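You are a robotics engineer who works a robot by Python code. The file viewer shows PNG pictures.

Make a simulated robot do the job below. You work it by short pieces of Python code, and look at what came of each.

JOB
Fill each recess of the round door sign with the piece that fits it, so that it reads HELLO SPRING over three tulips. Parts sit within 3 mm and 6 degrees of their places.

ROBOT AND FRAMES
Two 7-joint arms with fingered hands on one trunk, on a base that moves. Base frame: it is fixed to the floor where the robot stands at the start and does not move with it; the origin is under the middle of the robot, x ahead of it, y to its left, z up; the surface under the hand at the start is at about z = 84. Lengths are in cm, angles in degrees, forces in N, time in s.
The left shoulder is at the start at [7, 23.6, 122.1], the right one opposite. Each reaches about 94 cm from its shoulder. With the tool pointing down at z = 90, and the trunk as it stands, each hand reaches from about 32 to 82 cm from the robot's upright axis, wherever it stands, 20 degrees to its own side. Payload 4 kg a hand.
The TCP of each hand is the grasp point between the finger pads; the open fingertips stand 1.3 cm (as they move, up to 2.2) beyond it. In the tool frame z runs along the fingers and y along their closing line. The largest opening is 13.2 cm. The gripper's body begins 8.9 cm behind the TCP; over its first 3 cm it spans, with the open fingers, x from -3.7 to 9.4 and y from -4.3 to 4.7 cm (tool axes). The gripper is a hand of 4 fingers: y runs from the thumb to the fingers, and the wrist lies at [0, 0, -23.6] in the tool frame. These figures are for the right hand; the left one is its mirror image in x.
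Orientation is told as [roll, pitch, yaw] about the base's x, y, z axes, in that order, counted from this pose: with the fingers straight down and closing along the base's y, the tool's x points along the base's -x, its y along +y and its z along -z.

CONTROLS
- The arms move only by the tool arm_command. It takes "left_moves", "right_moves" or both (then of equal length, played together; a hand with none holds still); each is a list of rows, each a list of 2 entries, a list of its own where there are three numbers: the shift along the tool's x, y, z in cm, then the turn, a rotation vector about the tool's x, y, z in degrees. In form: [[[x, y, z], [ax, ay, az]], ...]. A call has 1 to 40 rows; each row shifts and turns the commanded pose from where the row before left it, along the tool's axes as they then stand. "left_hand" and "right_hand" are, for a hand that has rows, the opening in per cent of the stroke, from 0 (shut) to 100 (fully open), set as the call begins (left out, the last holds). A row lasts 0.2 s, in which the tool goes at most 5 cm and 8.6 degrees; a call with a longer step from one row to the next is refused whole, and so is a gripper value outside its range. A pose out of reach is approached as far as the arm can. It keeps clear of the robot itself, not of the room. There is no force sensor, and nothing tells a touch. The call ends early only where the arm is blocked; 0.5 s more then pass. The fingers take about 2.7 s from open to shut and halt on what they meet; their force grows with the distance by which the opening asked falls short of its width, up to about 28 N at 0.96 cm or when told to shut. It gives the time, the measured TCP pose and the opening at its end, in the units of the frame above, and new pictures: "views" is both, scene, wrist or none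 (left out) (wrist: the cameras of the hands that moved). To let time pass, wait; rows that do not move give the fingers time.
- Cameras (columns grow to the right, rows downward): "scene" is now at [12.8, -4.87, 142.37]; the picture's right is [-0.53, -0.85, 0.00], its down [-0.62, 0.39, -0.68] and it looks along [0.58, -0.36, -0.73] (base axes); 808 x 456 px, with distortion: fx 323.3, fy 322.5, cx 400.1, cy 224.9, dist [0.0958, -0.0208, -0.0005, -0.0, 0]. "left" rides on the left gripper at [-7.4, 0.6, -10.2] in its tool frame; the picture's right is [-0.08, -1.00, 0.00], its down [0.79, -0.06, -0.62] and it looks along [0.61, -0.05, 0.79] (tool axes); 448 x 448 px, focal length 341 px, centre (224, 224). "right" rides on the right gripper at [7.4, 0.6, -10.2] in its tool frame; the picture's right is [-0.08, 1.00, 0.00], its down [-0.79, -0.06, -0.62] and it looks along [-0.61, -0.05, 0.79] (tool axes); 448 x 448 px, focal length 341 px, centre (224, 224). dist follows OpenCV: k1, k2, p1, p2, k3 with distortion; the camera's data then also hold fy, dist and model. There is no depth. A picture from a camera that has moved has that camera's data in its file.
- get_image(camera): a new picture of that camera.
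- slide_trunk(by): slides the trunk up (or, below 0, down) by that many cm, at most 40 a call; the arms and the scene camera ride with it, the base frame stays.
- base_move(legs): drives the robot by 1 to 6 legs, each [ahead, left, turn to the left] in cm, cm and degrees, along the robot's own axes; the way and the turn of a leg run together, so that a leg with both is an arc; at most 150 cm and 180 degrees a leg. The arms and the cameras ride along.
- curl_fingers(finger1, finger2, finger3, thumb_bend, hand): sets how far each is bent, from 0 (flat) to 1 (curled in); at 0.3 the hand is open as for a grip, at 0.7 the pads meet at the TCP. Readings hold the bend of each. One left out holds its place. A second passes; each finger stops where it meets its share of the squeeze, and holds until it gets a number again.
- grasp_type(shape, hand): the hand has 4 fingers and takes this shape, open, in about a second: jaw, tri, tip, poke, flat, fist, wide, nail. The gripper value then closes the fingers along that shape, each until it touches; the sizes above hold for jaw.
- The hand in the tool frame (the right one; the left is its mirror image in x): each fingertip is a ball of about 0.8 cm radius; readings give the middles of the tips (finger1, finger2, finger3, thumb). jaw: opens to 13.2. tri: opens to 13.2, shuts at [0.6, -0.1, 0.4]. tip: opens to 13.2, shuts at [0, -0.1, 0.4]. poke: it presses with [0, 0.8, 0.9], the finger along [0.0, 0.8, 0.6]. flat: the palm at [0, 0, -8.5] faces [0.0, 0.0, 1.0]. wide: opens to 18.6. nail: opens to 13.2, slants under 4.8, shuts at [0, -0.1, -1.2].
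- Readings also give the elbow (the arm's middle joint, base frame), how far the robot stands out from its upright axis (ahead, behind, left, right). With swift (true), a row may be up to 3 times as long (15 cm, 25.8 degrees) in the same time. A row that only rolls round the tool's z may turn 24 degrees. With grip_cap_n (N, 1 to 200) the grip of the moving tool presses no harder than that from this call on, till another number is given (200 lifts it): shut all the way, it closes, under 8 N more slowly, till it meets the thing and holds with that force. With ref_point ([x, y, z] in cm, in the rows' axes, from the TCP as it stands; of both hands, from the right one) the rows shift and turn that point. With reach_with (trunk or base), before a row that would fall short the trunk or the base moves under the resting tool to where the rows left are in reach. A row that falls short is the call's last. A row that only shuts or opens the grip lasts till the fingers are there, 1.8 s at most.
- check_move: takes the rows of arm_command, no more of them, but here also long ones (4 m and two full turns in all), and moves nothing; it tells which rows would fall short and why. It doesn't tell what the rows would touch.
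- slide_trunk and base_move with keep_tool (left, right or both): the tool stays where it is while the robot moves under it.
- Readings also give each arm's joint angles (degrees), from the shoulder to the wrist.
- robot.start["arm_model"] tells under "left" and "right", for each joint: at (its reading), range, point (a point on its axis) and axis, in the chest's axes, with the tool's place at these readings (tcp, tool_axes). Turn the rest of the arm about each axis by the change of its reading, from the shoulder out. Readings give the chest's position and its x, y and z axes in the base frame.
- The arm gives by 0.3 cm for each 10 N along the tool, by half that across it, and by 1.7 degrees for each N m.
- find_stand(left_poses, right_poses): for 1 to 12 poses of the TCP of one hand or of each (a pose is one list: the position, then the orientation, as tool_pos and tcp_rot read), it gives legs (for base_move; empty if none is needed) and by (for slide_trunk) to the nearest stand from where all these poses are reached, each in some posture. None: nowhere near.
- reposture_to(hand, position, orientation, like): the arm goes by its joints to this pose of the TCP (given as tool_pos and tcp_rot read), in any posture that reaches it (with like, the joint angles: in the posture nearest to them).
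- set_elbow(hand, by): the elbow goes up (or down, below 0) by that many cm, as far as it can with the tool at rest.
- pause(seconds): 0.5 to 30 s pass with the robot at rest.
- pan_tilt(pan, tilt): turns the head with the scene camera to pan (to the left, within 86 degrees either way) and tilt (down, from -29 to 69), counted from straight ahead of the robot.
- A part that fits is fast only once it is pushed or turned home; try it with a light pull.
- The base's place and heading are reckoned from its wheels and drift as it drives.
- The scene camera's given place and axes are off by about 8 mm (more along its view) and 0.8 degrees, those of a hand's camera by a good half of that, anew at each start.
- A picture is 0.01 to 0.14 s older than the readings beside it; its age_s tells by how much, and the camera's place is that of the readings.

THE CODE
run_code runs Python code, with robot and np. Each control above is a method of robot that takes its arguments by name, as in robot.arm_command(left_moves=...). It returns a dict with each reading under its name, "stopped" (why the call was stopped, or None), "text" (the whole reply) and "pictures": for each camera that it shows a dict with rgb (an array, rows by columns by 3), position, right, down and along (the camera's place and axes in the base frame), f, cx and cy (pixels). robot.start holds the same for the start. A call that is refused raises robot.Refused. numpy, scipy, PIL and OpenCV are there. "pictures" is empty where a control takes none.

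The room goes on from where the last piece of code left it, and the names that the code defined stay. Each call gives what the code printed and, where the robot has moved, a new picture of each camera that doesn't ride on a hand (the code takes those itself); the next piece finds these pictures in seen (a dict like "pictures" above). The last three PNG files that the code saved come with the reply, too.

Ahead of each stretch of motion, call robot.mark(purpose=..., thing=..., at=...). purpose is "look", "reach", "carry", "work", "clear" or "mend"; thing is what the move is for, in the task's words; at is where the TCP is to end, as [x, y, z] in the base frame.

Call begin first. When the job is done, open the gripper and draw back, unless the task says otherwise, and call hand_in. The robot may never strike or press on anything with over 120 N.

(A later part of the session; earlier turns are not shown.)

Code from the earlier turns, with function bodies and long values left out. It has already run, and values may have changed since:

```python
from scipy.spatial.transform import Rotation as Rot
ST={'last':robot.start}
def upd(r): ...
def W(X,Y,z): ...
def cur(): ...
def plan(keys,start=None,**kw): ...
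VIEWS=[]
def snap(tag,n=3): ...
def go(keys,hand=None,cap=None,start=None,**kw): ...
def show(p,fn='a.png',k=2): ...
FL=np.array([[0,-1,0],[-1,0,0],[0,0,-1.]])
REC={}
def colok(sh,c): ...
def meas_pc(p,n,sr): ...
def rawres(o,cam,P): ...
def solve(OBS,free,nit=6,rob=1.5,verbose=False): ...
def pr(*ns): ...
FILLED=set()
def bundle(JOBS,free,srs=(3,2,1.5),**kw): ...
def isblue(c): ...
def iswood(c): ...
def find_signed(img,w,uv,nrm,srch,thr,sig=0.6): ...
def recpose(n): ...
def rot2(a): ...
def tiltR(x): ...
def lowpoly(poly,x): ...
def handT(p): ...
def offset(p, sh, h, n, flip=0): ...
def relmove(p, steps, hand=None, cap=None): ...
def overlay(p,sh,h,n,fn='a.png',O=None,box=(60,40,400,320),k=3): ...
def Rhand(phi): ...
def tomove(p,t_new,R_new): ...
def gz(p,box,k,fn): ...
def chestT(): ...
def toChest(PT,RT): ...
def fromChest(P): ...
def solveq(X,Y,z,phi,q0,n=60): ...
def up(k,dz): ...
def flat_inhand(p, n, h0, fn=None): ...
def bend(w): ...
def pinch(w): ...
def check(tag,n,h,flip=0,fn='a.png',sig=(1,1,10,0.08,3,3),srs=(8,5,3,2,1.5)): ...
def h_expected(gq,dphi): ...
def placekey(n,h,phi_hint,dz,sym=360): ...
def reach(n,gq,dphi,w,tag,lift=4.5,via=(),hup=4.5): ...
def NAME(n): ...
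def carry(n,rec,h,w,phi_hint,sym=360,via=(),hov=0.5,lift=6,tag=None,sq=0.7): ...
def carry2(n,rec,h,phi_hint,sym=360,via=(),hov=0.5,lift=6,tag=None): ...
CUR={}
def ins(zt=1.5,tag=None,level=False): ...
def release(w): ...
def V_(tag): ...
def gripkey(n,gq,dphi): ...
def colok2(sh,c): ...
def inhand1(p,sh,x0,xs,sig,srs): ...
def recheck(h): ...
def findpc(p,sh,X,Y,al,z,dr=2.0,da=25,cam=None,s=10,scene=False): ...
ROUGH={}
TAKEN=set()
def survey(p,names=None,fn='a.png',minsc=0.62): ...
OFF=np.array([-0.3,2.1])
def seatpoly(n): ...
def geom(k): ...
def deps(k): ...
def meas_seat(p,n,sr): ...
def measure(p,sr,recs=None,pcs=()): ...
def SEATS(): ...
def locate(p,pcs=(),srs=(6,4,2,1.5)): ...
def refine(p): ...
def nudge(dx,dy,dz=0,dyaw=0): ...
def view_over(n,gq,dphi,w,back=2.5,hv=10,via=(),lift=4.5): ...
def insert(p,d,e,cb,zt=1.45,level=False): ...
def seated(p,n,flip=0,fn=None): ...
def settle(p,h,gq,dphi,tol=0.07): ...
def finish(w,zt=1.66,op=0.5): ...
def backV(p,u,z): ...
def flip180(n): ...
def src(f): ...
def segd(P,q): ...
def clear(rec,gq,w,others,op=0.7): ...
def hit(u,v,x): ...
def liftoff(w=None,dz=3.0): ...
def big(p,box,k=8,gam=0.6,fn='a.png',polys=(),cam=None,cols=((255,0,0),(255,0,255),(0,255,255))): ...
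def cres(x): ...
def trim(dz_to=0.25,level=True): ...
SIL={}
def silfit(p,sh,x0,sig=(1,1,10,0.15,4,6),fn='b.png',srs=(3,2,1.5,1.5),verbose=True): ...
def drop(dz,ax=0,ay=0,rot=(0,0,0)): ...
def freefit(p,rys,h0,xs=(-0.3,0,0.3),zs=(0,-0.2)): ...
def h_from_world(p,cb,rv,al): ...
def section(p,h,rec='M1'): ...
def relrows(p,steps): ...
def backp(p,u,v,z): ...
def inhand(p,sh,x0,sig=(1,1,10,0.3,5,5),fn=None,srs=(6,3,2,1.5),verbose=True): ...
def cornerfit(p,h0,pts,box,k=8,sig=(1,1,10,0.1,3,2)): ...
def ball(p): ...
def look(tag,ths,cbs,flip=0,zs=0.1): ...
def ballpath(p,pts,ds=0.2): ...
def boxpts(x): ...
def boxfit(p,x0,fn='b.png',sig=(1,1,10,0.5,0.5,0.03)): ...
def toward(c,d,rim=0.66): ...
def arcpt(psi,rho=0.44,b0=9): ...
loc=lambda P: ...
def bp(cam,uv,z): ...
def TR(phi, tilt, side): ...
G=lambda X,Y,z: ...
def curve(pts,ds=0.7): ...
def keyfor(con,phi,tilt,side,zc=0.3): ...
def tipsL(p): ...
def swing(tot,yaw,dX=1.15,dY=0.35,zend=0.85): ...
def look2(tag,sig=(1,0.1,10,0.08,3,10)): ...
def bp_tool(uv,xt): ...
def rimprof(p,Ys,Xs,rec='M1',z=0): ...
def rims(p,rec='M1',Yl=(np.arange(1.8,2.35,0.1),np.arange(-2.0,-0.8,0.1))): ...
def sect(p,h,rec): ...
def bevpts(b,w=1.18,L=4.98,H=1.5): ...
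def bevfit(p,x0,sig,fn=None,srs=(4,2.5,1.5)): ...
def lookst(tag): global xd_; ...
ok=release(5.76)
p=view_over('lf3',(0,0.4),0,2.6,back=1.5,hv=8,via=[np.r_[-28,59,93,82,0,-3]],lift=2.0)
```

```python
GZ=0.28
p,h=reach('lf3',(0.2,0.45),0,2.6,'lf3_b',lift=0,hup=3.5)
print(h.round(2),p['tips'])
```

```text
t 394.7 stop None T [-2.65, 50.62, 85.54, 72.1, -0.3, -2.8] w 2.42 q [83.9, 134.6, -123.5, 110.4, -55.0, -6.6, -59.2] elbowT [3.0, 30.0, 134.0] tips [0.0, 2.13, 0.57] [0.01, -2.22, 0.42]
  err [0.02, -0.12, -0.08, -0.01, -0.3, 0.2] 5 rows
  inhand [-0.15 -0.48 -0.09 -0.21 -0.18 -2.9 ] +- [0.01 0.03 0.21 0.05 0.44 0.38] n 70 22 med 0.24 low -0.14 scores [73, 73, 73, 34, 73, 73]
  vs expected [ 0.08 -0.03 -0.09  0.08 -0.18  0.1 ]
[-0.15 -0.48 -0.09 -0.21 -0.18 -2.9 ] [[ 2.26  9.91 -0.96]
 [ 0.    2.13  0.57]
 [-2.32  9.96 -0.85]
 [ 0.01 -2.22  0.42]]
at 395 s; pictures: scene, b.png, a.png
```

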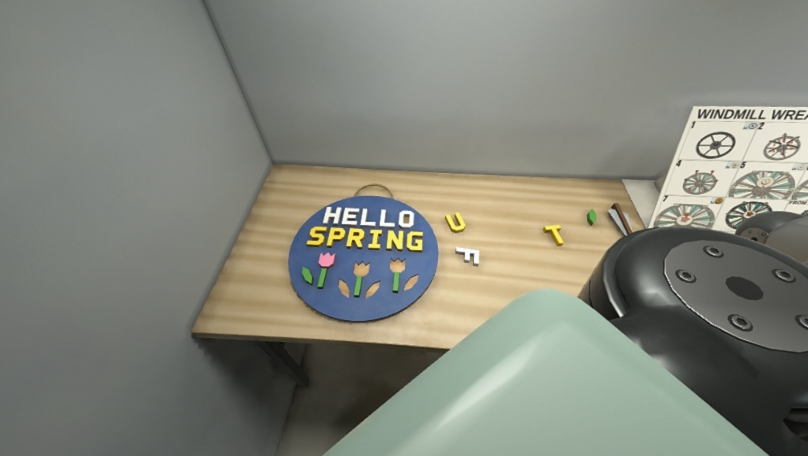

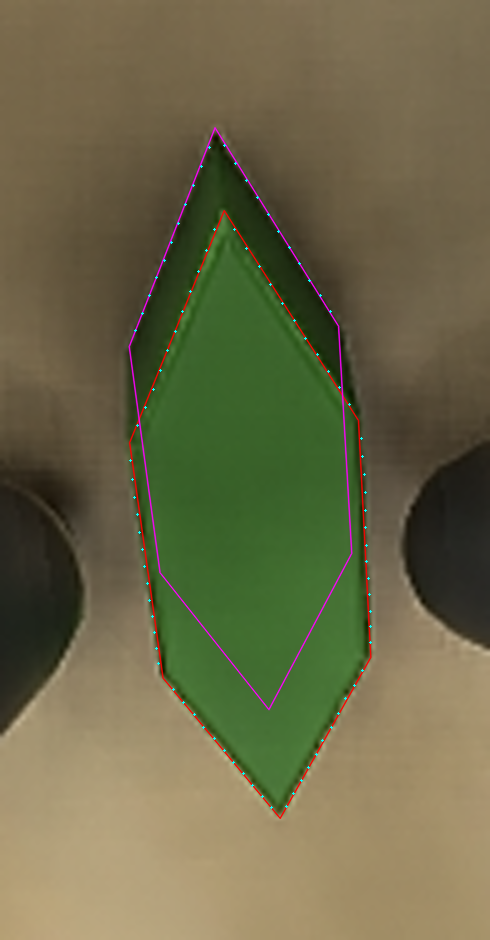

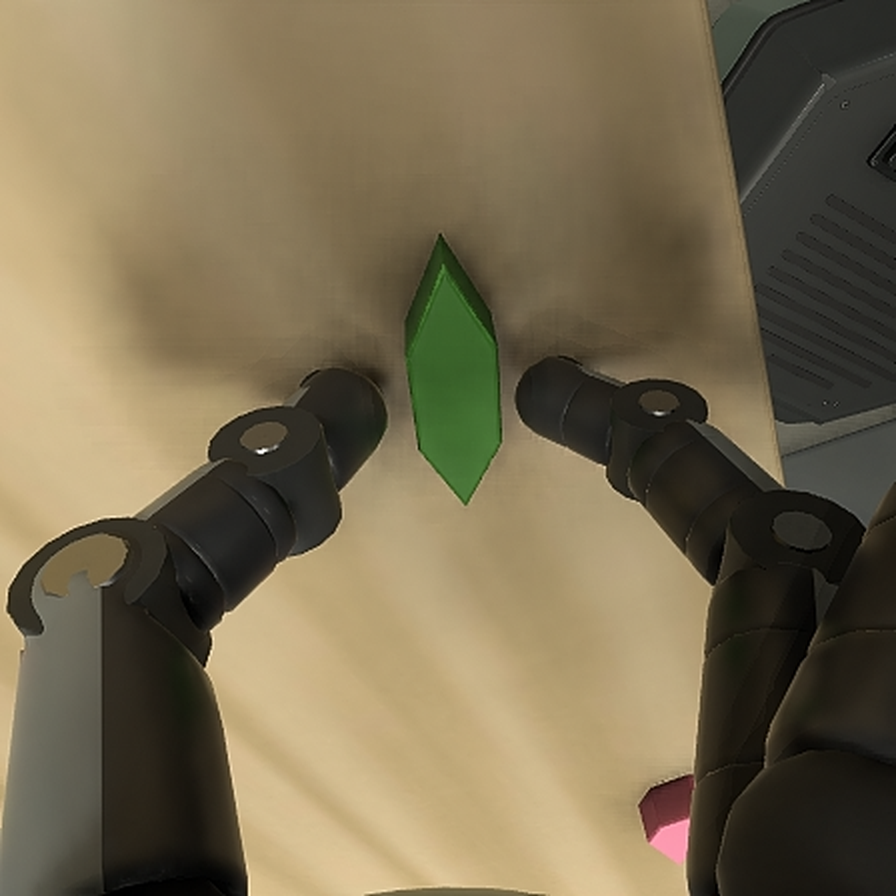

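```python
def carry3(n,rec,h,w,phi,via=(),hov=0.5,dip=0,sq=0.65,lift=5,comp=(-0.08,0.18,-0.05)):
    TAKEN.add(n); pinch(w-sq); p=snap(n+'_c'); h=inhand(p,REC[rec],h,sig=(1,1,10,0.1,2,3),fn='b.png',srs=(10,6,3,2,1.5))
    k,flip=placekey(rec,h,phi,hov,360); k[4]-=dip; k[:2]+=rot2(k[3])@[0,-1.7*np.radians(dip)]
    robot.mark(purpose='carry',thing=NAME(n),at=W(*k[:3]).tolist()); k[:3]+=comp; print('place',k.round(2),flip)
    c=ST['cmd'].copy(); keys=[up(c,lift)]+list(via)+[up(k,4.0),k]
    rows,A=plan(keys,start=c,blend=3.5,amax=1.2); t=robot.check_move(right_moves=rows)['text']
    if 'every row' not in t: print(t); CUR.update(n=n,rec=rec,h=h); return
    go(keys,start=c,blend=3.5,amax=1.2)
    p,h,d,e,cb=check(n+'_d',rec,h,flip); CUR.update(n=n,rec=rec,flip=flip,p=p,h=h,d=d,e=e,cb=cb); sect(p,h,rec)
carry3('lf3','F2',h,1.67,33,via=[np.r_[-30,59,91,55,0,-3]],hov=0.5,dip=3)
```

```text
pinch t 396.0 [0.0, 0.7, 0.0, 0.59] gap 1.36 [0.05 0.9  0.38] [-0.07 -2.22  0.02]
  inhand [ 0.35 -0.37  0.23 -0.07  0.76 -3.08] +- [0.01 0.04 0.25 0.06 0.91 0.85] n 64 12 med 0.19 low -0.07 scores [55, 1, 10, 1, 1, 5]
place [-65.52  55.3   87.38  33.21  -2.24  -3.08] 0.0
t 401.4 stop None T [-65.53, 55.08, 87.54, 33.2, -2.8, -3.0] w 11.14 q [82.8, 34.6, -108.3, 104.2, -65.8, -13.2, 75.4] elbowT [-39.0, 64.0, 129.0] tips [-0.02, 1.0, 0.39] [0.01, -2.03, 0.61]
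  err [-0.02, -0.22, 0.16, -0.01, -0.56, 0.08] 21 rows
  n 272 med 0.19 in.7 0.89
   v_lf3_d [ 0.095  0.013 -0.032  0.029 -0.007 -0.005] +- [0.005 0.008 0.014 0.056 0.079 0.037]
  inhand [ 0.26 -0.58 -2.48 -0.13  0.66  0.65] +- [0.02 0.04 0.43 0.06 1.58 1.08] n 33 22 med 0.16 low -0.12 scores [41, 19, 21, 48, 24, 19]
  OFFSET [-0.084 -0.308  0.499] rot [ 0.75  5.   -2.6 ] tcp over sign 2.14 idle [0.0, 0.0]
[[-0.28 -2.95  1.81 -0.37 -2.86  0.35]
 [ 0.63 -1.3   1.85  0.54 -1.21  0.39]
 [ 0.74  0.89  1.98  0.64  0.98  0.51]
 [-0.02  2.59  2.13 -0.11  2.68  0.67]
 [-0.93  0.96  2.09 -1.03  1.04  0.63]
 [-1.02 -1.23  1.96 -1.12 -1.14  0.5 ]]
tips [[-1.42, 0.31, 1.8], [1.6, 0.29, 1.42]]
at 401 s; pictures: scene, b.png, a.png
```

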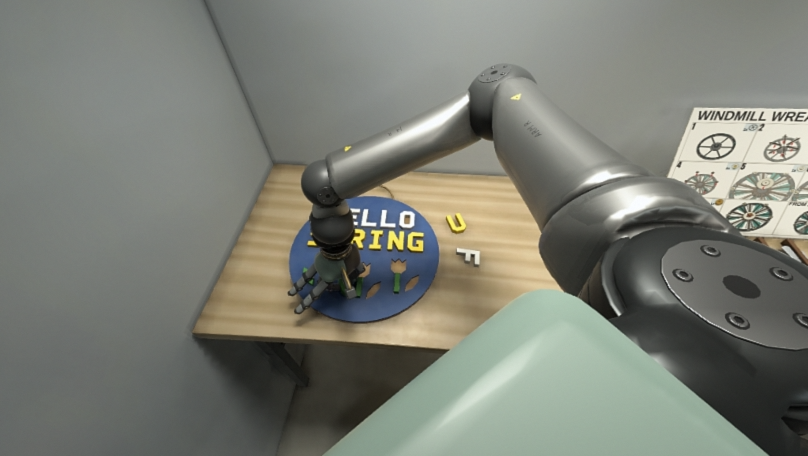

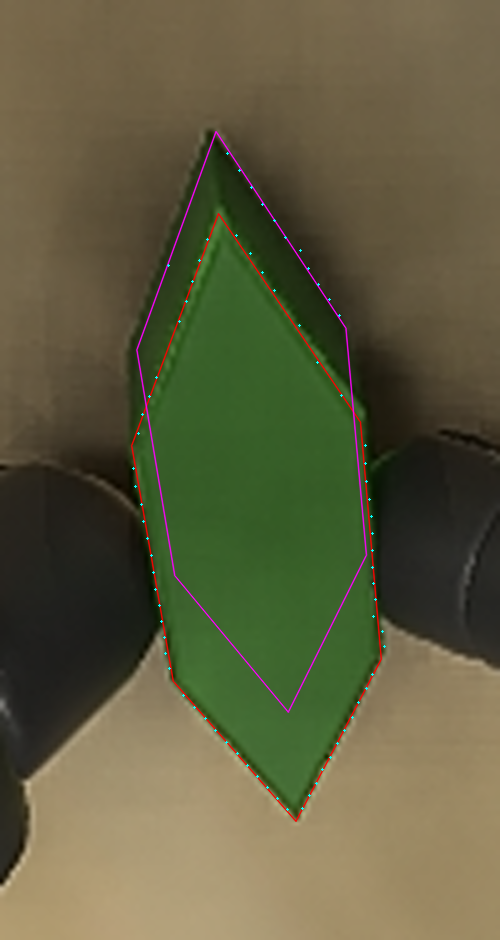

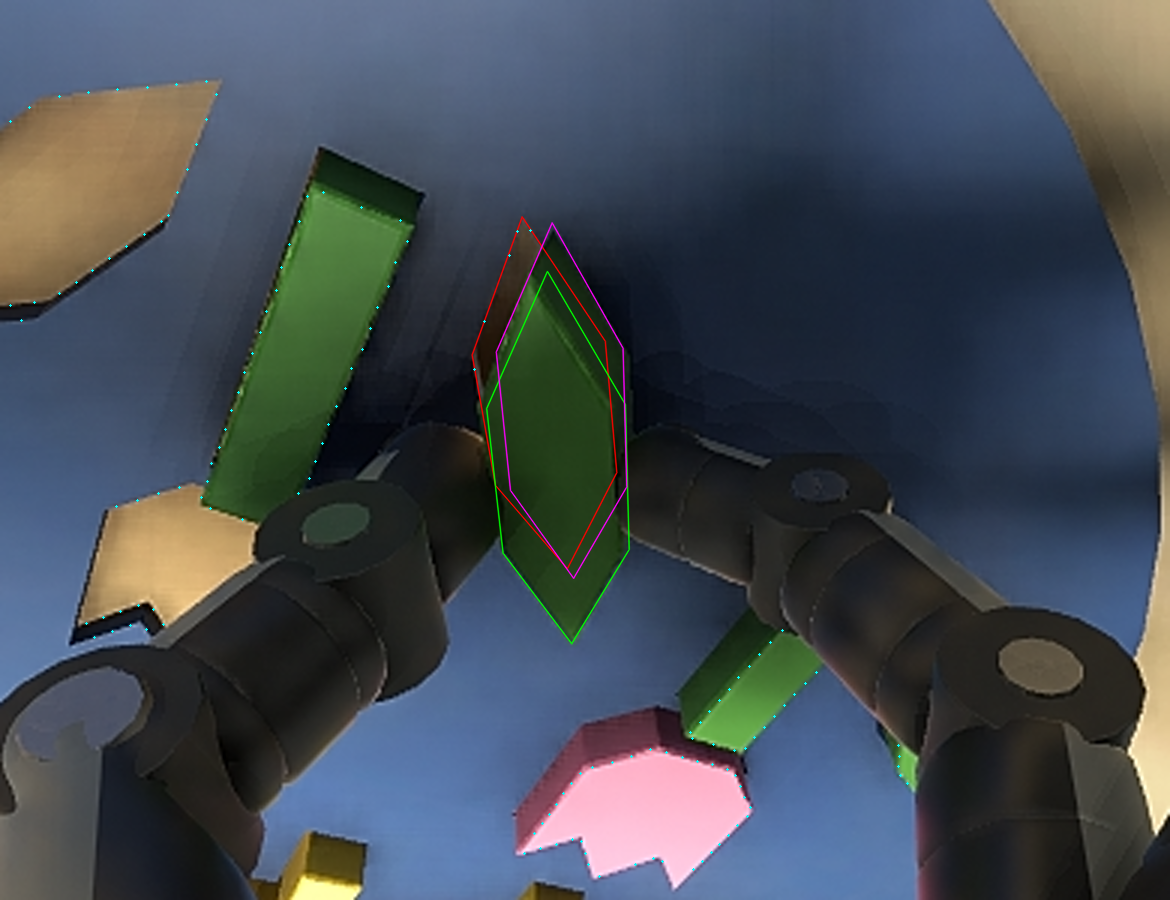

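```python
p=CUR['p']; res=[]
for ry in (6,12,18):
    for x in (0.3,0.45):
        res.append(inhand(p,'leaf',np.array([x,-0.5,0,-0.2,0.5,ry]),sig=(1,1,10,0.3,3,10),srs=(5,3,2,1.5)))
big(p,(170,100,260,270),k=6,gam=0.55,fn='a.png')
```

```text
inhand [ 0.41 -0.39  0.43 -0.35  1.58 11.97] +- [0.01 0.05 0.31 0.07 1.09 0.87] n 62 11 med 0.11 low -0.0 scores [53, 53, 53, 50, 54, 54]
  inhand [ 0.41 -0.39  0.47 -0.36  1.83 11.89] +- [0.01 0.05 0.32 0.07 1.14 0.9 ] n 61 12 med 0.17 low 0.04 scores [53, 53, 52, 53, 53, 53]
  inhand [ 0.41 -0.39  0.44 -0.35  1.55 12.06] +- [0.01 0.05 0.31 0.08 1.13 0.88] n 60 11 med 0.13 low -0.01 scores [54, 54, 53, 54, 54, 54]
  inhand [ 0.41 -0.39  0.44 -0.35  1.63 12.02] +- [0.01 0.05 0.31 0.07 1.12 0.88] n 61 11 med 0.12 low -0.03 scores [53, 52, 53, 54, 53, 54]
  inhand [ 0.41 -0.39  0.45 -0.36  1.7  12.17] +- [0.01 0.05 0.31 0.07 1.13 0.89] n 60 11 med 0.13 low -0.03 scores [53, 53, 54, 2, 54, 54]
  inhand [ 0.41 -0.39  0.45 -0.35  1.63 12.09] +- [0.01 0.05 0.31 0.07 1.11 0.88] n 61 11 med 0.11 low -0.03 scores [54, 54, 54, 53, 54, 54]
at 401 s; pictures: a.png
```

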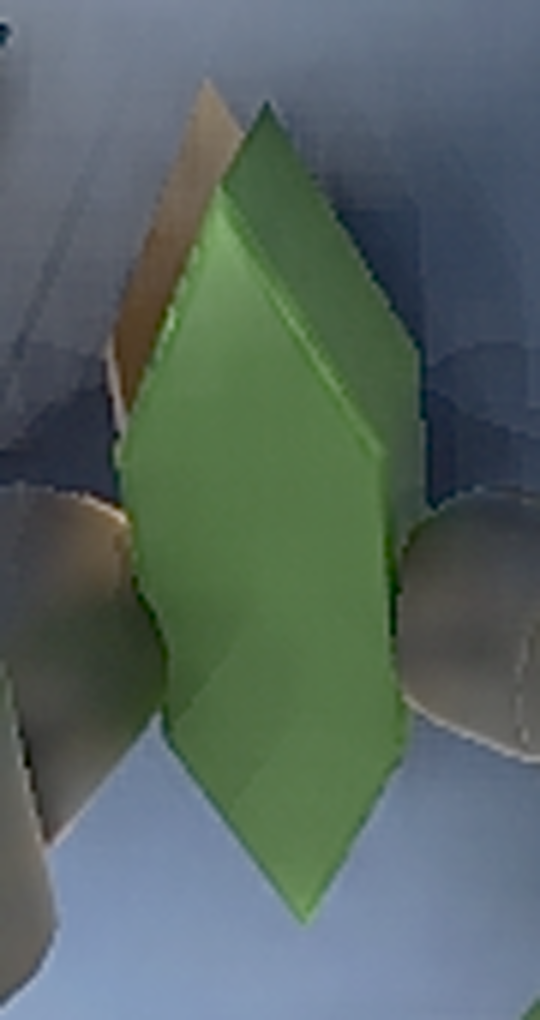

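```python
h=res[-1]; p=snap('lf3_d2'); O=locate(p); h=inhand(p,'leaf',h,sig=(1,1,10,0.3,3,10),srs=(3,2,1.5)); CUR['p']=p; recheck(h); sect(p,h,'F2')
def tipsP(p,h):
    Rp=tiltR(h).as_matrix()@Rot.from_euler('z',h[2],degrees=True).as_matrix()
    return ((p['tips']@FL-[h[0],h[1],h[3]])@Rp)[[1,3]]
print('tips in piece frame (z from top)',tipsP(p,h).round(2).tolist())
```

```text
n 278 med 0.19 in.7 0.88
   v_lf3_d2 [ 0.096  0.014 -0.033  0.029 -0.003 -0.003] +- [0.005 0.008 0.014 0.055 0.079 0.036]
  inhand [ 0.41 -0.38  0.5  -0.38  1.98 12.21] +- [0.01 0.05 0.32 0.07 1.13 0.9 ] n 60 11 med 0.13 low 0.01 scores [53, 53, 53, 53, 54, 53]
  OFFSET [-0.349 -0.192  0.308] rot [-4.33 15.38  0.62]
[[-0.02 -2.74  1.5  -0.4  -2.62  0.08]
 [ 0.79 -1.04  1.42  0.4  -0.92  0.01]
 [ 0.79  1.15  1.61  0.4   1.27  0.2 ]
 [-0.02  2.8   1.97 -0.4   2.92  0.56]
 [-0.83  1.11  2.05 -1.22  1.23  0.63]
 [-0.82 -1.07  1.86 -1.2  -0.95  0.44]]
tips [[-1.42, 0.31, 1.8], [1.6, 0.29, 1.42]]
tips in piece frame (z from top) [[-1.37, 0.41, -0.32], [1.64, 0.35, 0.1]]
at 401 s; pictures: none, as the robot has not moved
```

```python
def relloc(rec,steps,piv):
    P,a=recpose(rec); Q=Rot.from_euler('z',a,degrees=True).as_matrix()
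    return [(Q@np.array(d,float),Q@np.array(r,float),P+Q@np.array(piv,float)) for d,r in steps]
def locoff(rec=None):
    C=CUR; P,a=recpose(C['rec']); Q=Rot.from_euler('z',a,degrees=True).as_matrix(); return C['d']@Q, C['e']@Q
dl,el=locoff(); print(dl.round(2),el.round(1))
tot=np.array([-dl[0],-dl[1],0.42-dl[2]]); rot=np.array([3-el[0],3.5-el[1],-el[2]])
steps=[(tot*[s,s,0]+[0,0,z],rot*s) for s,z in [(0.1,0.2),(0.35,0.32),(0.7,0.3),(0.92,0.2),(1,tot[2])]]
st=relloc('F2',steps,dl); t=robot.check_move(right_moves=relrows(p,st))['text']; print(t)
if 'every row' in t:
    relmove(p,st)
    p,h,d,e,cb=check('lf3_t','F2',h,0,sig=(1,1,10,0.08,3,8),srs=(5,3,2,1.5)); CUR.update(p=p,h=h,d=d,e=e,cb=cb); sect(p,h,'F2'); print(*[v.round(2) for v in locoff()])
```

```text
[-0.4   0.03  0.31] [ 4.9 15.2  0.6]
every row is in reach
right fingertips at the last pose, as now bent (base frame): [[86.9, 4.1, 87.2], [85.6, -5.6, 87.0], [91.2, 2.4, 87.3], [84.6, -8.4, 87.3]]
t 402.7 stop None T [-65.32, 55.14, 87.57, 33.2, -0.8, 9.0] w 11.14 q [88.9, 21.9, -115.9, 97.8, -72.8, -6.4, 83.8] elbowT [-46.0, 62.0, 132.0] tips [-0.02, 1.0, 0.39] [0.01, -2.03, 0.61]
  err [0.19, -0.21, 0.13, 0.23, -0.36, 0.34]
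  n 283 med 0.25 in.7 0.76
   v_lf3_t [-0.094 -0.046  0.027  0.005  0.034  0.012] +- [0.006 0.008 0.015 0.048 0.071 0.031]
  inhand [ 0.4  -0.4   0.66 -0.38  2.62 11.14] +- [0.01 0.04 0.33 0.06 1.02 0.9 ] n 65 12 med 0.23 low 0.05 scores [52, 53, 52, 53, 53, 53]
  OFFSET [ 0.04  -0.004  0.42 ] rot [1.65 3.68 0.64] tcp over sign 2.2 idle [0.0, 0.0]
[[ 0.11 -2.77  1.73  0.05 -2.68  0.26]
 [ 0.92 -1.07  1.8   0.87 -0.98  0.33]
 [ 0.9   1.12  1.93  0.84  1.21  0.46]
 [ 0.05  2.78  2.06 -0.01  2.86  0.59]
 [-0.77  1.1   1.99 -0.83  1.18  0.52]
 [-0.74 -1.09  1.86 -0.79 -1.    0.39]]
tips [[-1.29, 0.31, 1.66], [1.74, 0.27, 1.92]]
[ 0.03 -0.03  0.42] [3.4  2.17 0.64]
at 403 s; pictures: scene, a.png
```

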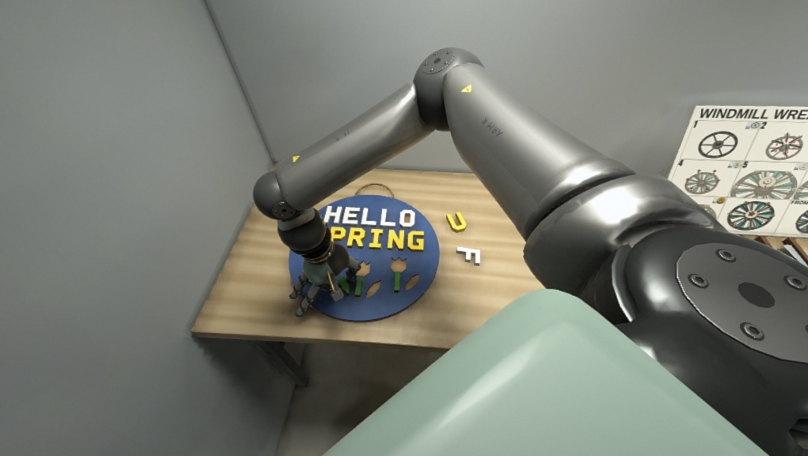

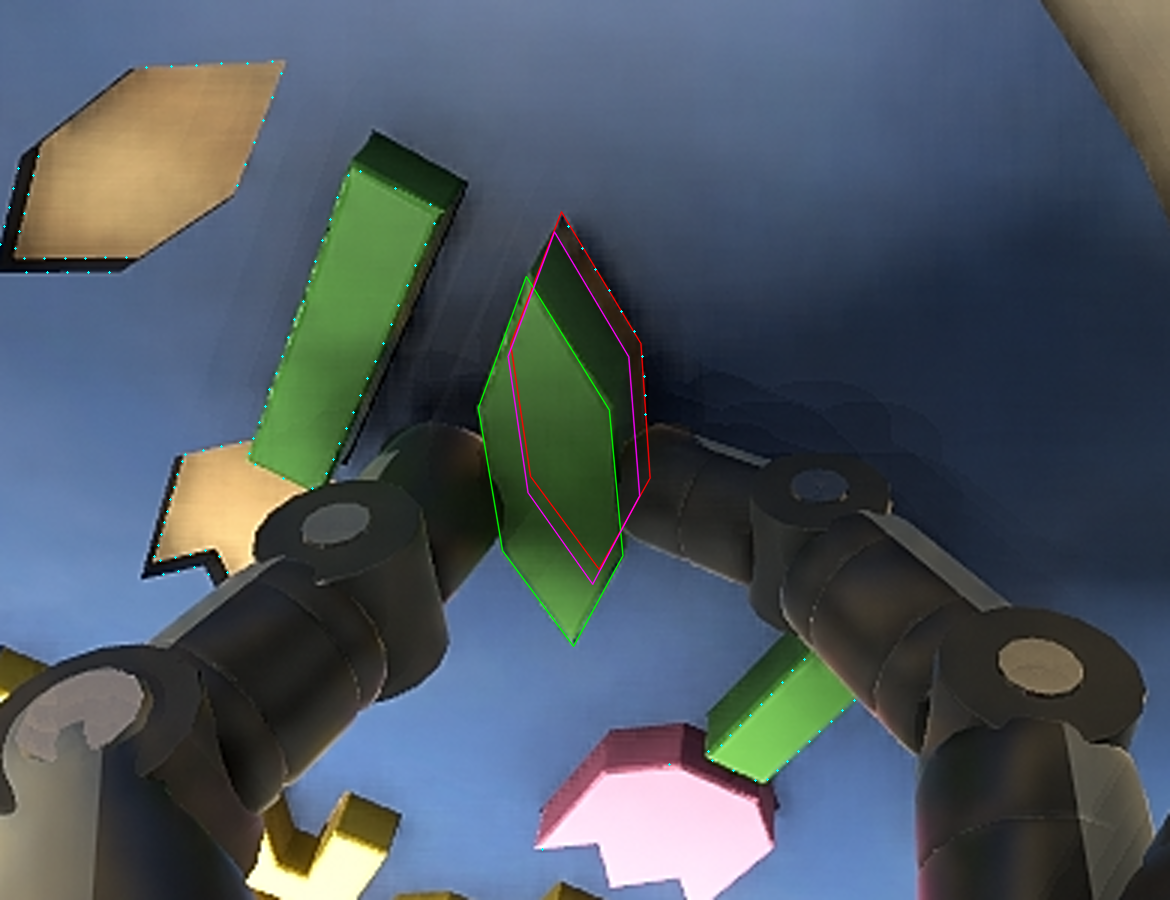

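```python
def lower(dz,tag,corr=1.0,yaw=True,srs=(3,2,1.5)):
    C=CUR; dl,el=locoff(); a=-dl[:2]*corr; rot=np.array([0,0,-el[2]*0.8 if yaw and abs(el[2])>0.4 else 0]); t0=handT(C['p'])[1]; h0=C['h'].copy()
    relmove(C['p'],relloc(C['rec'],[([a[0],a[1],dz*0.35],rot),([a[0],a[1],dz],rot)],dl))
    p,h,d,e,cb=check(tag,C['rec'],h0,C['flip'],sig=(1,1,10,0.05,3,8),srs=srs); print('  hand moved',(handT(p)[1]-t0).round(3),'in-hand change',(h-h0).round(2))
    print('  offset with the old in-hand pose',offset(p,REC[C['rec']],h0,C['rec'],C['flip'])[0].round(3))
    CUR.update(p=p,h=h,d=d,e=e,cb=cb); print('  local',*[v.round(2) for v in locoff()]); return p,h
p,h=lower(-0.52,'lf3_e'); sect(p,h,'F2'); big(p,(170,100,260,270),k=6,gam=0.55,fn='b.png')
```

```text
t 403.3 stop None T [-65.52, 55.15, 87.19, 32.7, -0.7, 9.2] w 11.14 q [88.2, 21.6, -116.0, 97.0, -72.6, -6.6, 83.9] elbowT [-46.0, 62.0, 131.0] tips [-0.02, 1.0, 0.39] [0.01, -2.03, 0.61]
  err [0.03, -0.19, 0.27, 0.24, -0.26, 0.54]
  n 276 med 0.26 in.7 0.78
   v_lf3_e [ 0.069 -0.082 -0.075 -0.041  0.013 -0.004] +- [0.006 0.01  0.014 0.046 0.072 0.03 ]
  inhand [ 0.39 -0.4   0.84 -0.37  2.1  10.41] +- [0.01 0.03 0.33 0.04 0.94 0.99] n 64 13 med 0.24 low 0.4 scores [45, 45, 45, 45, 45, 45]
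  OFFSET [ 0.063 -0.035 -0.098] rot [1.61 2.64 0.25] tcp over sign 1.68 idle [0.0, 0.0]
  hand moved [-0.003 -0.02  -0.525] in-hand change [-0.   -0.    0.18  0.01 -0.52 -0.74]
  offset with the old in-hand pose [ 0.041 -0.028 -0.104]
  local [ 0.03 -0.06 -0.1 ] [2.8  1.31 0.25]
[[ 0.07 -2.79  1.24  0.04 -2.72 -0.23]
 [ 0.9  -1.1   1.3   0.86 -1.03 -0.16]
 [ 0.89  1.1   1.41  0.85  1.17 -0.06]
 [ 0.05  2.76  1.51  0.01  2.83  0.04]
 [-0.79  1.08  1.45 -0.82  1.15 -0.02]
 [-0.76 -1.11  1.34 -0.8  -1.03 -0.13]]
tips [[-1.3, 0.31, 1.14], [1.72, 0.23, 1.4]]
at 403 s; pictures: scene, a.png, b.png
```

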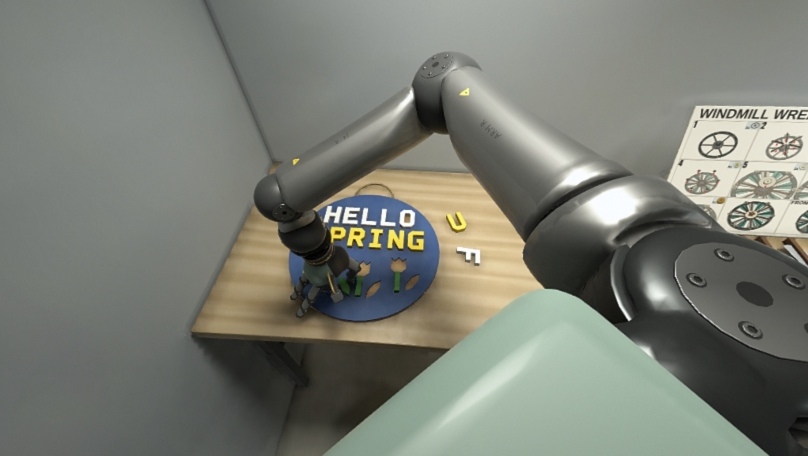

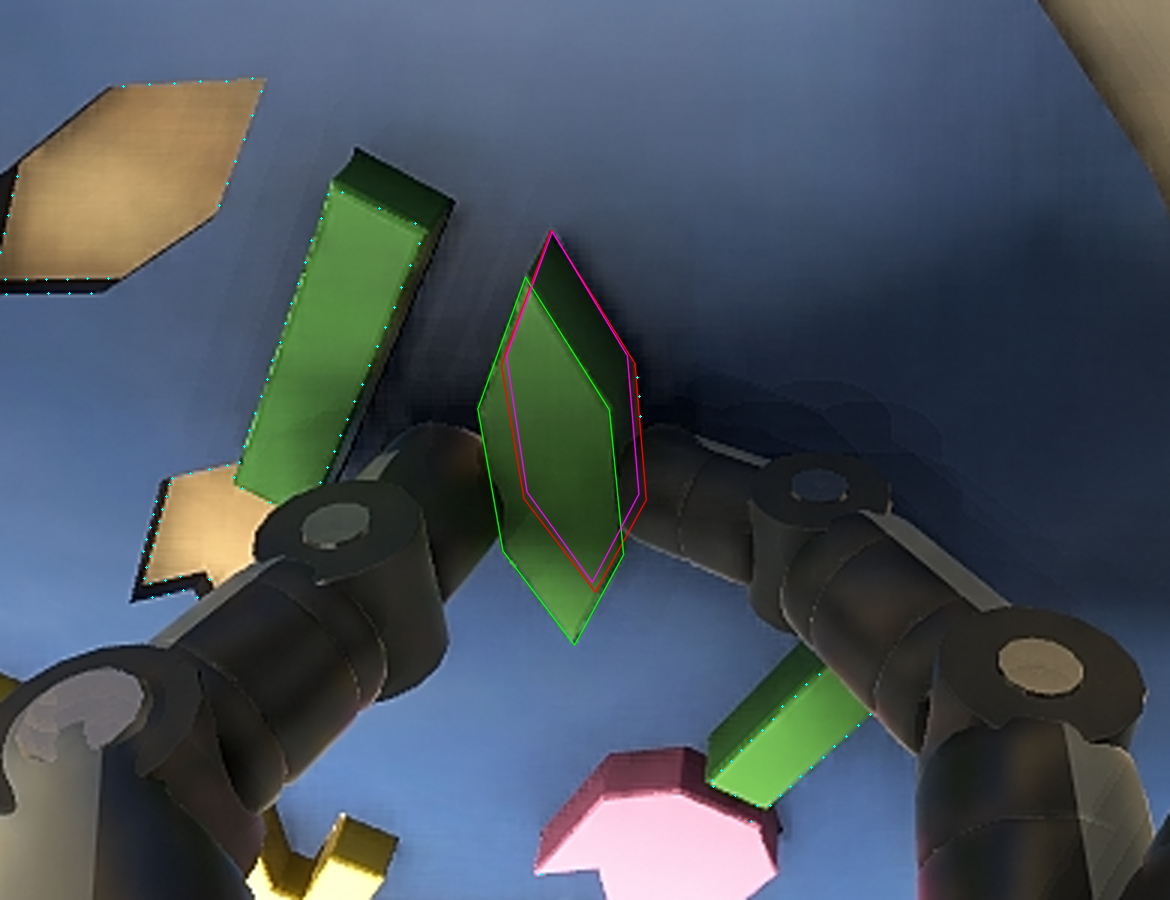

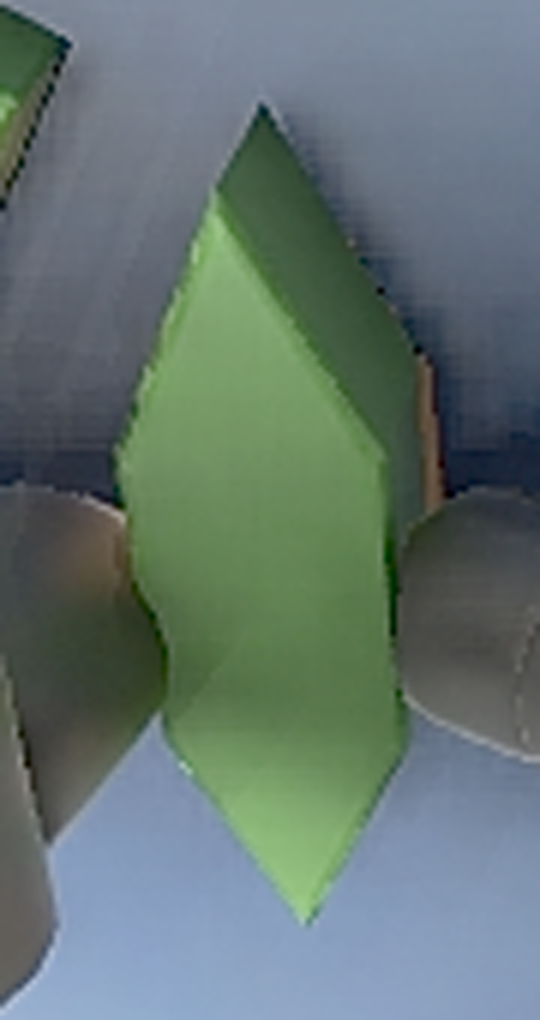

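```python
def release2(op=0.45):
    C=CUR; t=C['p']['tips']; robot.mark(purpose='clear',thing=NAME(C['n']),at=W(*ST['cmd'][:3]).tolist())
    fb=0.7-(t[1,1]+op-0.8)/16.5; tb=0.7-(-t[3,1]+op-1.0)/16.5
    r=upd(robot.curl_fingers(hand='right',finger1=0,finger3=0,finger2=float(fb),thumb_bend=float(tb))); print(round(fb,3),round(tb,3),r['right_bend'],r['right_fingertips'][1::2])
    p=snap(C['n']+'_f%d'%len(VIEWS)); O=locate(p); print('  hand moved',(handT(p)[1]-handT(C['p'])[1]).round(3))
    x=seated(p,C['rec'],C['flip'],fn='b.png'); show(p); CUR['pf']=p
    ok=abs(x[3])<0.16 and np.hypot(x[4],x[5])<2.5 and np.hypot(x[0],x[1])<0.2
    if ok: FILLED.add(C['rec']); refine(p)
    print('  SEATED' if ok else '  NOT SEATED'); return ok
print(ST['last']['right_bend']); ok=release2(0.45)
```

```text
[0.0, 0.69, 0.0, 0.66]
0.661 0.61 [0.0, 0.66, 0.0, 0.62] [[-0.02, 1.46, 0.49], [0.03, -2.43, 0.42]]
  n 244 med 0.26 in.7 0.77
   v_lf3_f189 [ 0.061 -0.007  0.03   0.04   0.004  0.032] +- [0.008 0.01  0.014 0.049 0.08  0.033]
  hand moved [-0.111 -0.011  0.062]
  seated F2 dX,dY,dal,dz,rx,ry [-0.06 -0.05 -1.27  0.1   7.41  0.2 ] +- [0.01 0.05 0.3  0.07 1.8  2.28] n 70 of 70 med 0.28
  NOT SEATED
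at 405 s; pictures: scene, b.png, a.png
```

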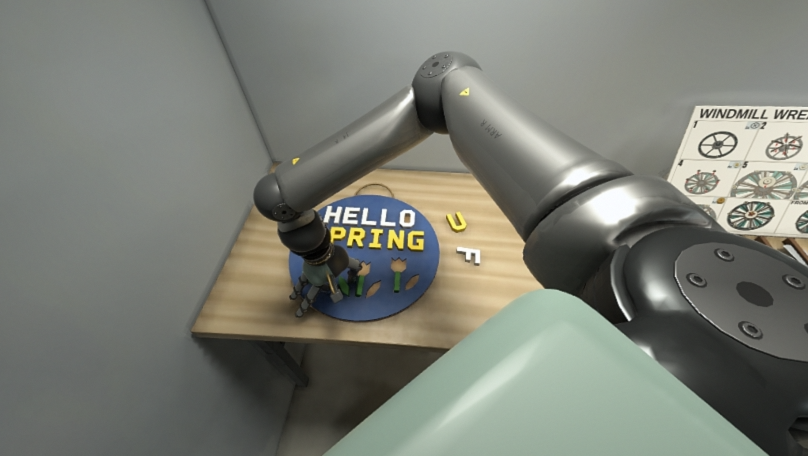

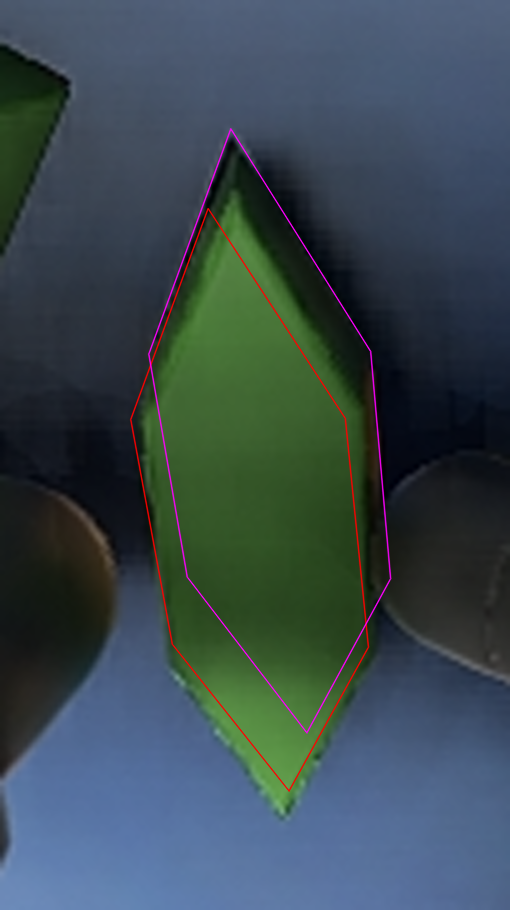

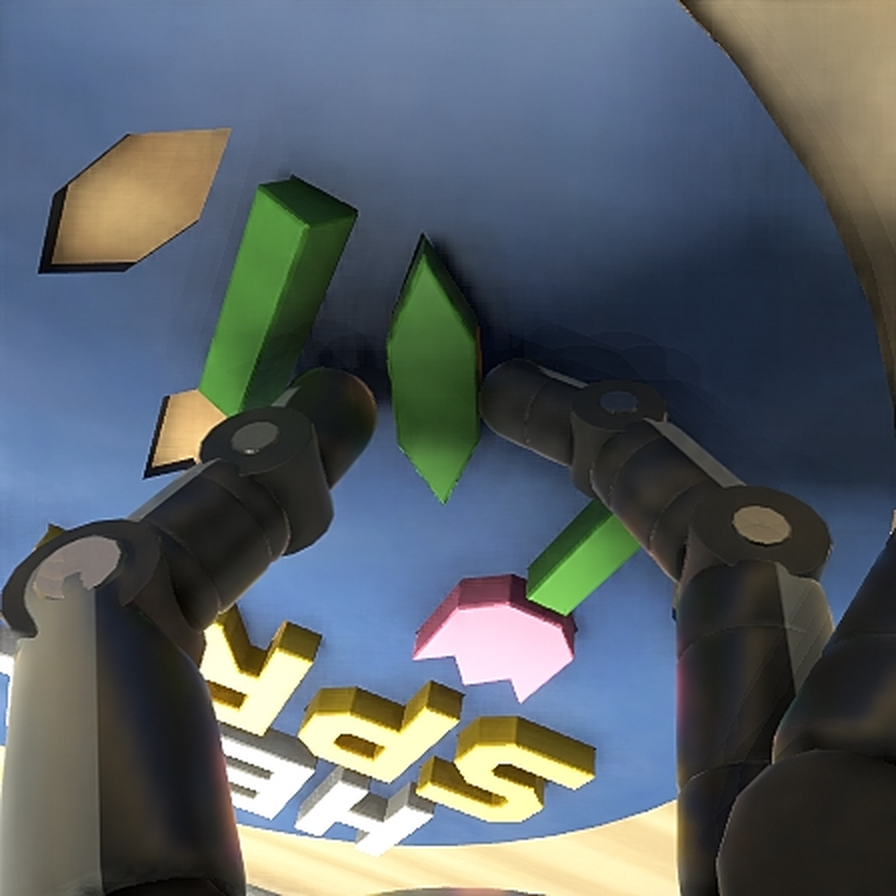

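```python
p=CUR['pf']
def hw(p,rec,cb,rv,flip=0):
    P,a=recpose(rec); Q=Rot.from_euler('z',a,degrees=True).as_matrix()
    return h_from_world(p,P+Q@np.array(cb,float),Q@np.array(rv,float),a+flip)
FILLED.discard('M2'); O=locate(p)
outs=[]
for th in (10,20,30):
    for cb in ([0,0,-0.3],[0.1,0,-0.1]):
        hh=silfit(p,'stem',hw(p,'M2',cb,[0,th,0]),sig=(1,0.15,10,0.2,3,10),fn=None,srs=(6,4,2,1.5),verbose=False); outs.append((SIL['sc'],hh)); print(round(SIL['sc'],1),hh.round(2))
hs=silfit(p,'stem',max(outs,key=lambda t:t[0])[1],sig=(1,0.15,10,0.2,3,10),fn='a.png'); print(offset(p,'stem',hs,'M2')[:2]); sect(p,hs,'M2')
hl=inhand(p,'leaf',hw(p,'F2',[0,-0.05,-0.25],[5,-3,0]),sig=(1,0.2,10,0.2,5,8),srs=(4,3,2,1.5),fn='b.png'); print(offset(p,'leaf',hl,'F2')[:2]); sect(p,hl,'F2')
```

```text
n 239 med 0.25 in.7 0.77
   v_lf3_f189 [ 0.06  -0.008  0.03   0.041  0.002  0.03 ] +- [0.008 0.01  0.014 0.049 0.081 0.034]
86.1 [  3.69  -1.95 -32.22  -1.12   9.19  25.94]
85.3 [  3.67  -1.96 -32.3   -1.07   8.69  25.61]
85.0 [  3.72  -1.93 -32.08  -1.18  10.07  26.54]
85.1 [  3.7   -1.94 -32.14  -1.14   9.65  26.28]
82.2 [  3.75  -1.91 -31.94  -1.26  11.25  27.33]
85.0 [  3.73  -1.93 -32.02  -1.2   10.55  26.89]
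  silfit [  3.71  -1.94 -32.13  -1.15   9.74  26.33] +- [0.03 0.02 0.24 0.06 0.79 0.65] n 121 of 157 med 0.13 inner 0.16
(array([-0.12967134, -0.03793044, -0.22705592]), array([-0.84266651, 20.33469623,  0.03062934]))
[[-0.17 -2.49  1.37 -0.68 -2.5  -0.01]
 [ 0.93 -2.49  0.96  0.41 -2.5  -0.41]
 [ 0.92  2.46  0.94  0.41  2.45 -0.44]
 [-0.18  2.46  1.34 -0.69  2.45 -0.04]]
tips [[-5.09, -1.05, 1.03], [-1.78, 0.89, 1.7]]
  inhand [ 0.28 -0.42 -0.94 -0.58  4.37 -0.74] +- [0.01 0.04 0.29 0.06 1.19 0.68] n 69 19 med 0.3 low 0.17 scores [57, 40, 57, 48, 58, 40]
(array([ 0.09586796,  0.09789054, -0.24232256]), array([ 9.56159344, -5.17684636, -1.3878079 ]))
[[-0.16 -2.75  0.96  0.08 -2.62 -0.49]
 [ 0.69 -1.09  1.25  0.93 -0.96 -0.19]
 [ 0.72  1.1   1.45  0.97  1.23  0.01]
 [-0.07  2.78  1.46  0.17  2.91  0.02]
 [-0.93  1.14  1.17 -0.68  1.27 -0.27]
 [-0.95 -1.04  0.98 -0.7  -0.91 -0.47]]
tips [[-1.84, 0.36, 1.03], [1.99, 0.26, 1.7]]
at 405 s; pictures: a.png, b.png
```

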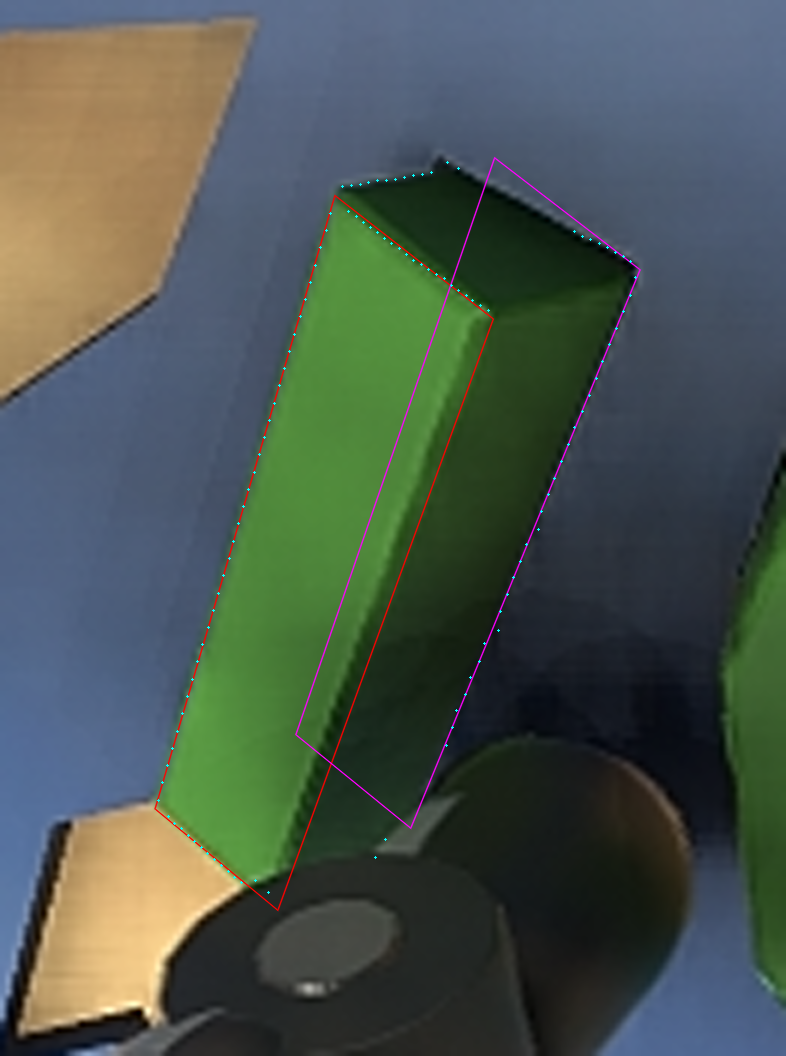

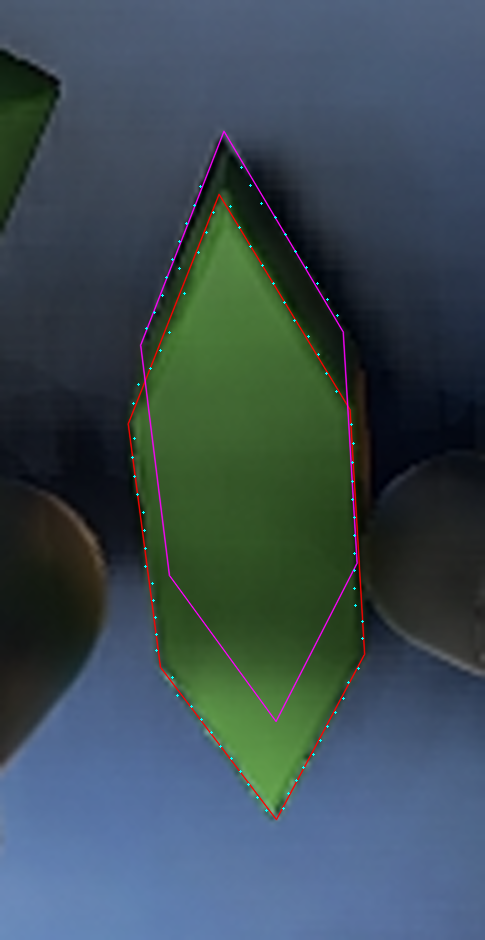

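```python
robot.mark(purpose='mend',thing=NAME('lf3'),at=W(*cur()[:3]).tolist())
st=relloc('F2',[([-0.15,0,-0.02],[0,2,0]),([-0.33,0,-0.1],[0,4.2,0]),([-0.47,0,-0.14],[0,5,0])],[1.99,0.26,1.7])
relmove(p,st)
p=snap('lf3_n'); O=locate(p); res=[]
for cb,rv in [([0,0,-0.25],[5,-9,0]),([0,0,-0.35],[2,-6,0]),([0,0,-0.48],[0,0,0])]:
    res.append(inhand(p,'leaf',hw(p,'F2',cb,rv),sig=(1,0.2,10,0.2,5,8),srs=(4,3,2,1.5),fn='b.png'))
hl=res[1]; CUR['p']=p; recheck(hl); sect(p,hl,'F2'); show(p)
```

```text
t 405.9 stop None T [-65.97, 54.84, 87.15, 32.4, -0.4, 4.0] w 11.61 q [87.7, 25.7, -114.7, 99.1, -68.7, -7.1, 81.4] elbowT [-44.0, 63.0, 131.0] tips [0.02, 1.41, 0.41] [-0.04, -2.54, 0.37]
  err [-0.04, -0.25, 0.15, 0.0, -0.03, 0.34]
  n 227 med 0.24 in.7 0.82
   v_lf3_n [ 0.016 -0.035 -0.039  0.031  0.002  0.026] +- [0.009 0.01  0.014 0.053 0.086 0.041]
  inhand [ 0.7  -0.51  1.29 -0.65  2.4  -6.29] +- [0.02 0.07 0.32 0.11 1.52 1.38] n 61 9 med 0.42 low -0.02 scores [41, 30, 41, 29, 41, 41]
  inhand [ 0.74 -0.33  1.88 -0.77  0.35 -1.97] +- [0.02 0.06 0.31 0.1  1.33 1.29] n 63 10 med 0.3 low -0.06 scores [44, 44, 44, 44, 44, 44]
  inhand [ 0.77 -0.25  2.1  -0.88  0.66 -0.23] +- [0.02 0.06 0.32 0.1  1.27 1.19] n 70 10 med 0.34 low -0.02 scores [46, 46, 46, 46, 46, 34]
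  OFFSET [ 0.081  0.06  -0.511] rot [ 3.84 -4.67  0.96]
[[-0.01 -2.67  0.92  0.14 -2.65 -0.54]
 [ 0.79 -0.97  1.03  0.94 -0.95 -0.43]
 [ 0.75  1.23  1.05  0.9   1.25 -0.41]
 [-0.11  2.88  0.98  0.04  2.9  -0.48]
 [-0.92  1.2   0.87 -0.77  1.21 -0.59]
 [-0.87 -0.99  0.85 -0.71 -0.97 -0.61]]
tips [[-2.22, 0.33, 1.16], [1.72, 0.33, 1.48]]
at 406 s; pictures: scene, b.png, a.png
```

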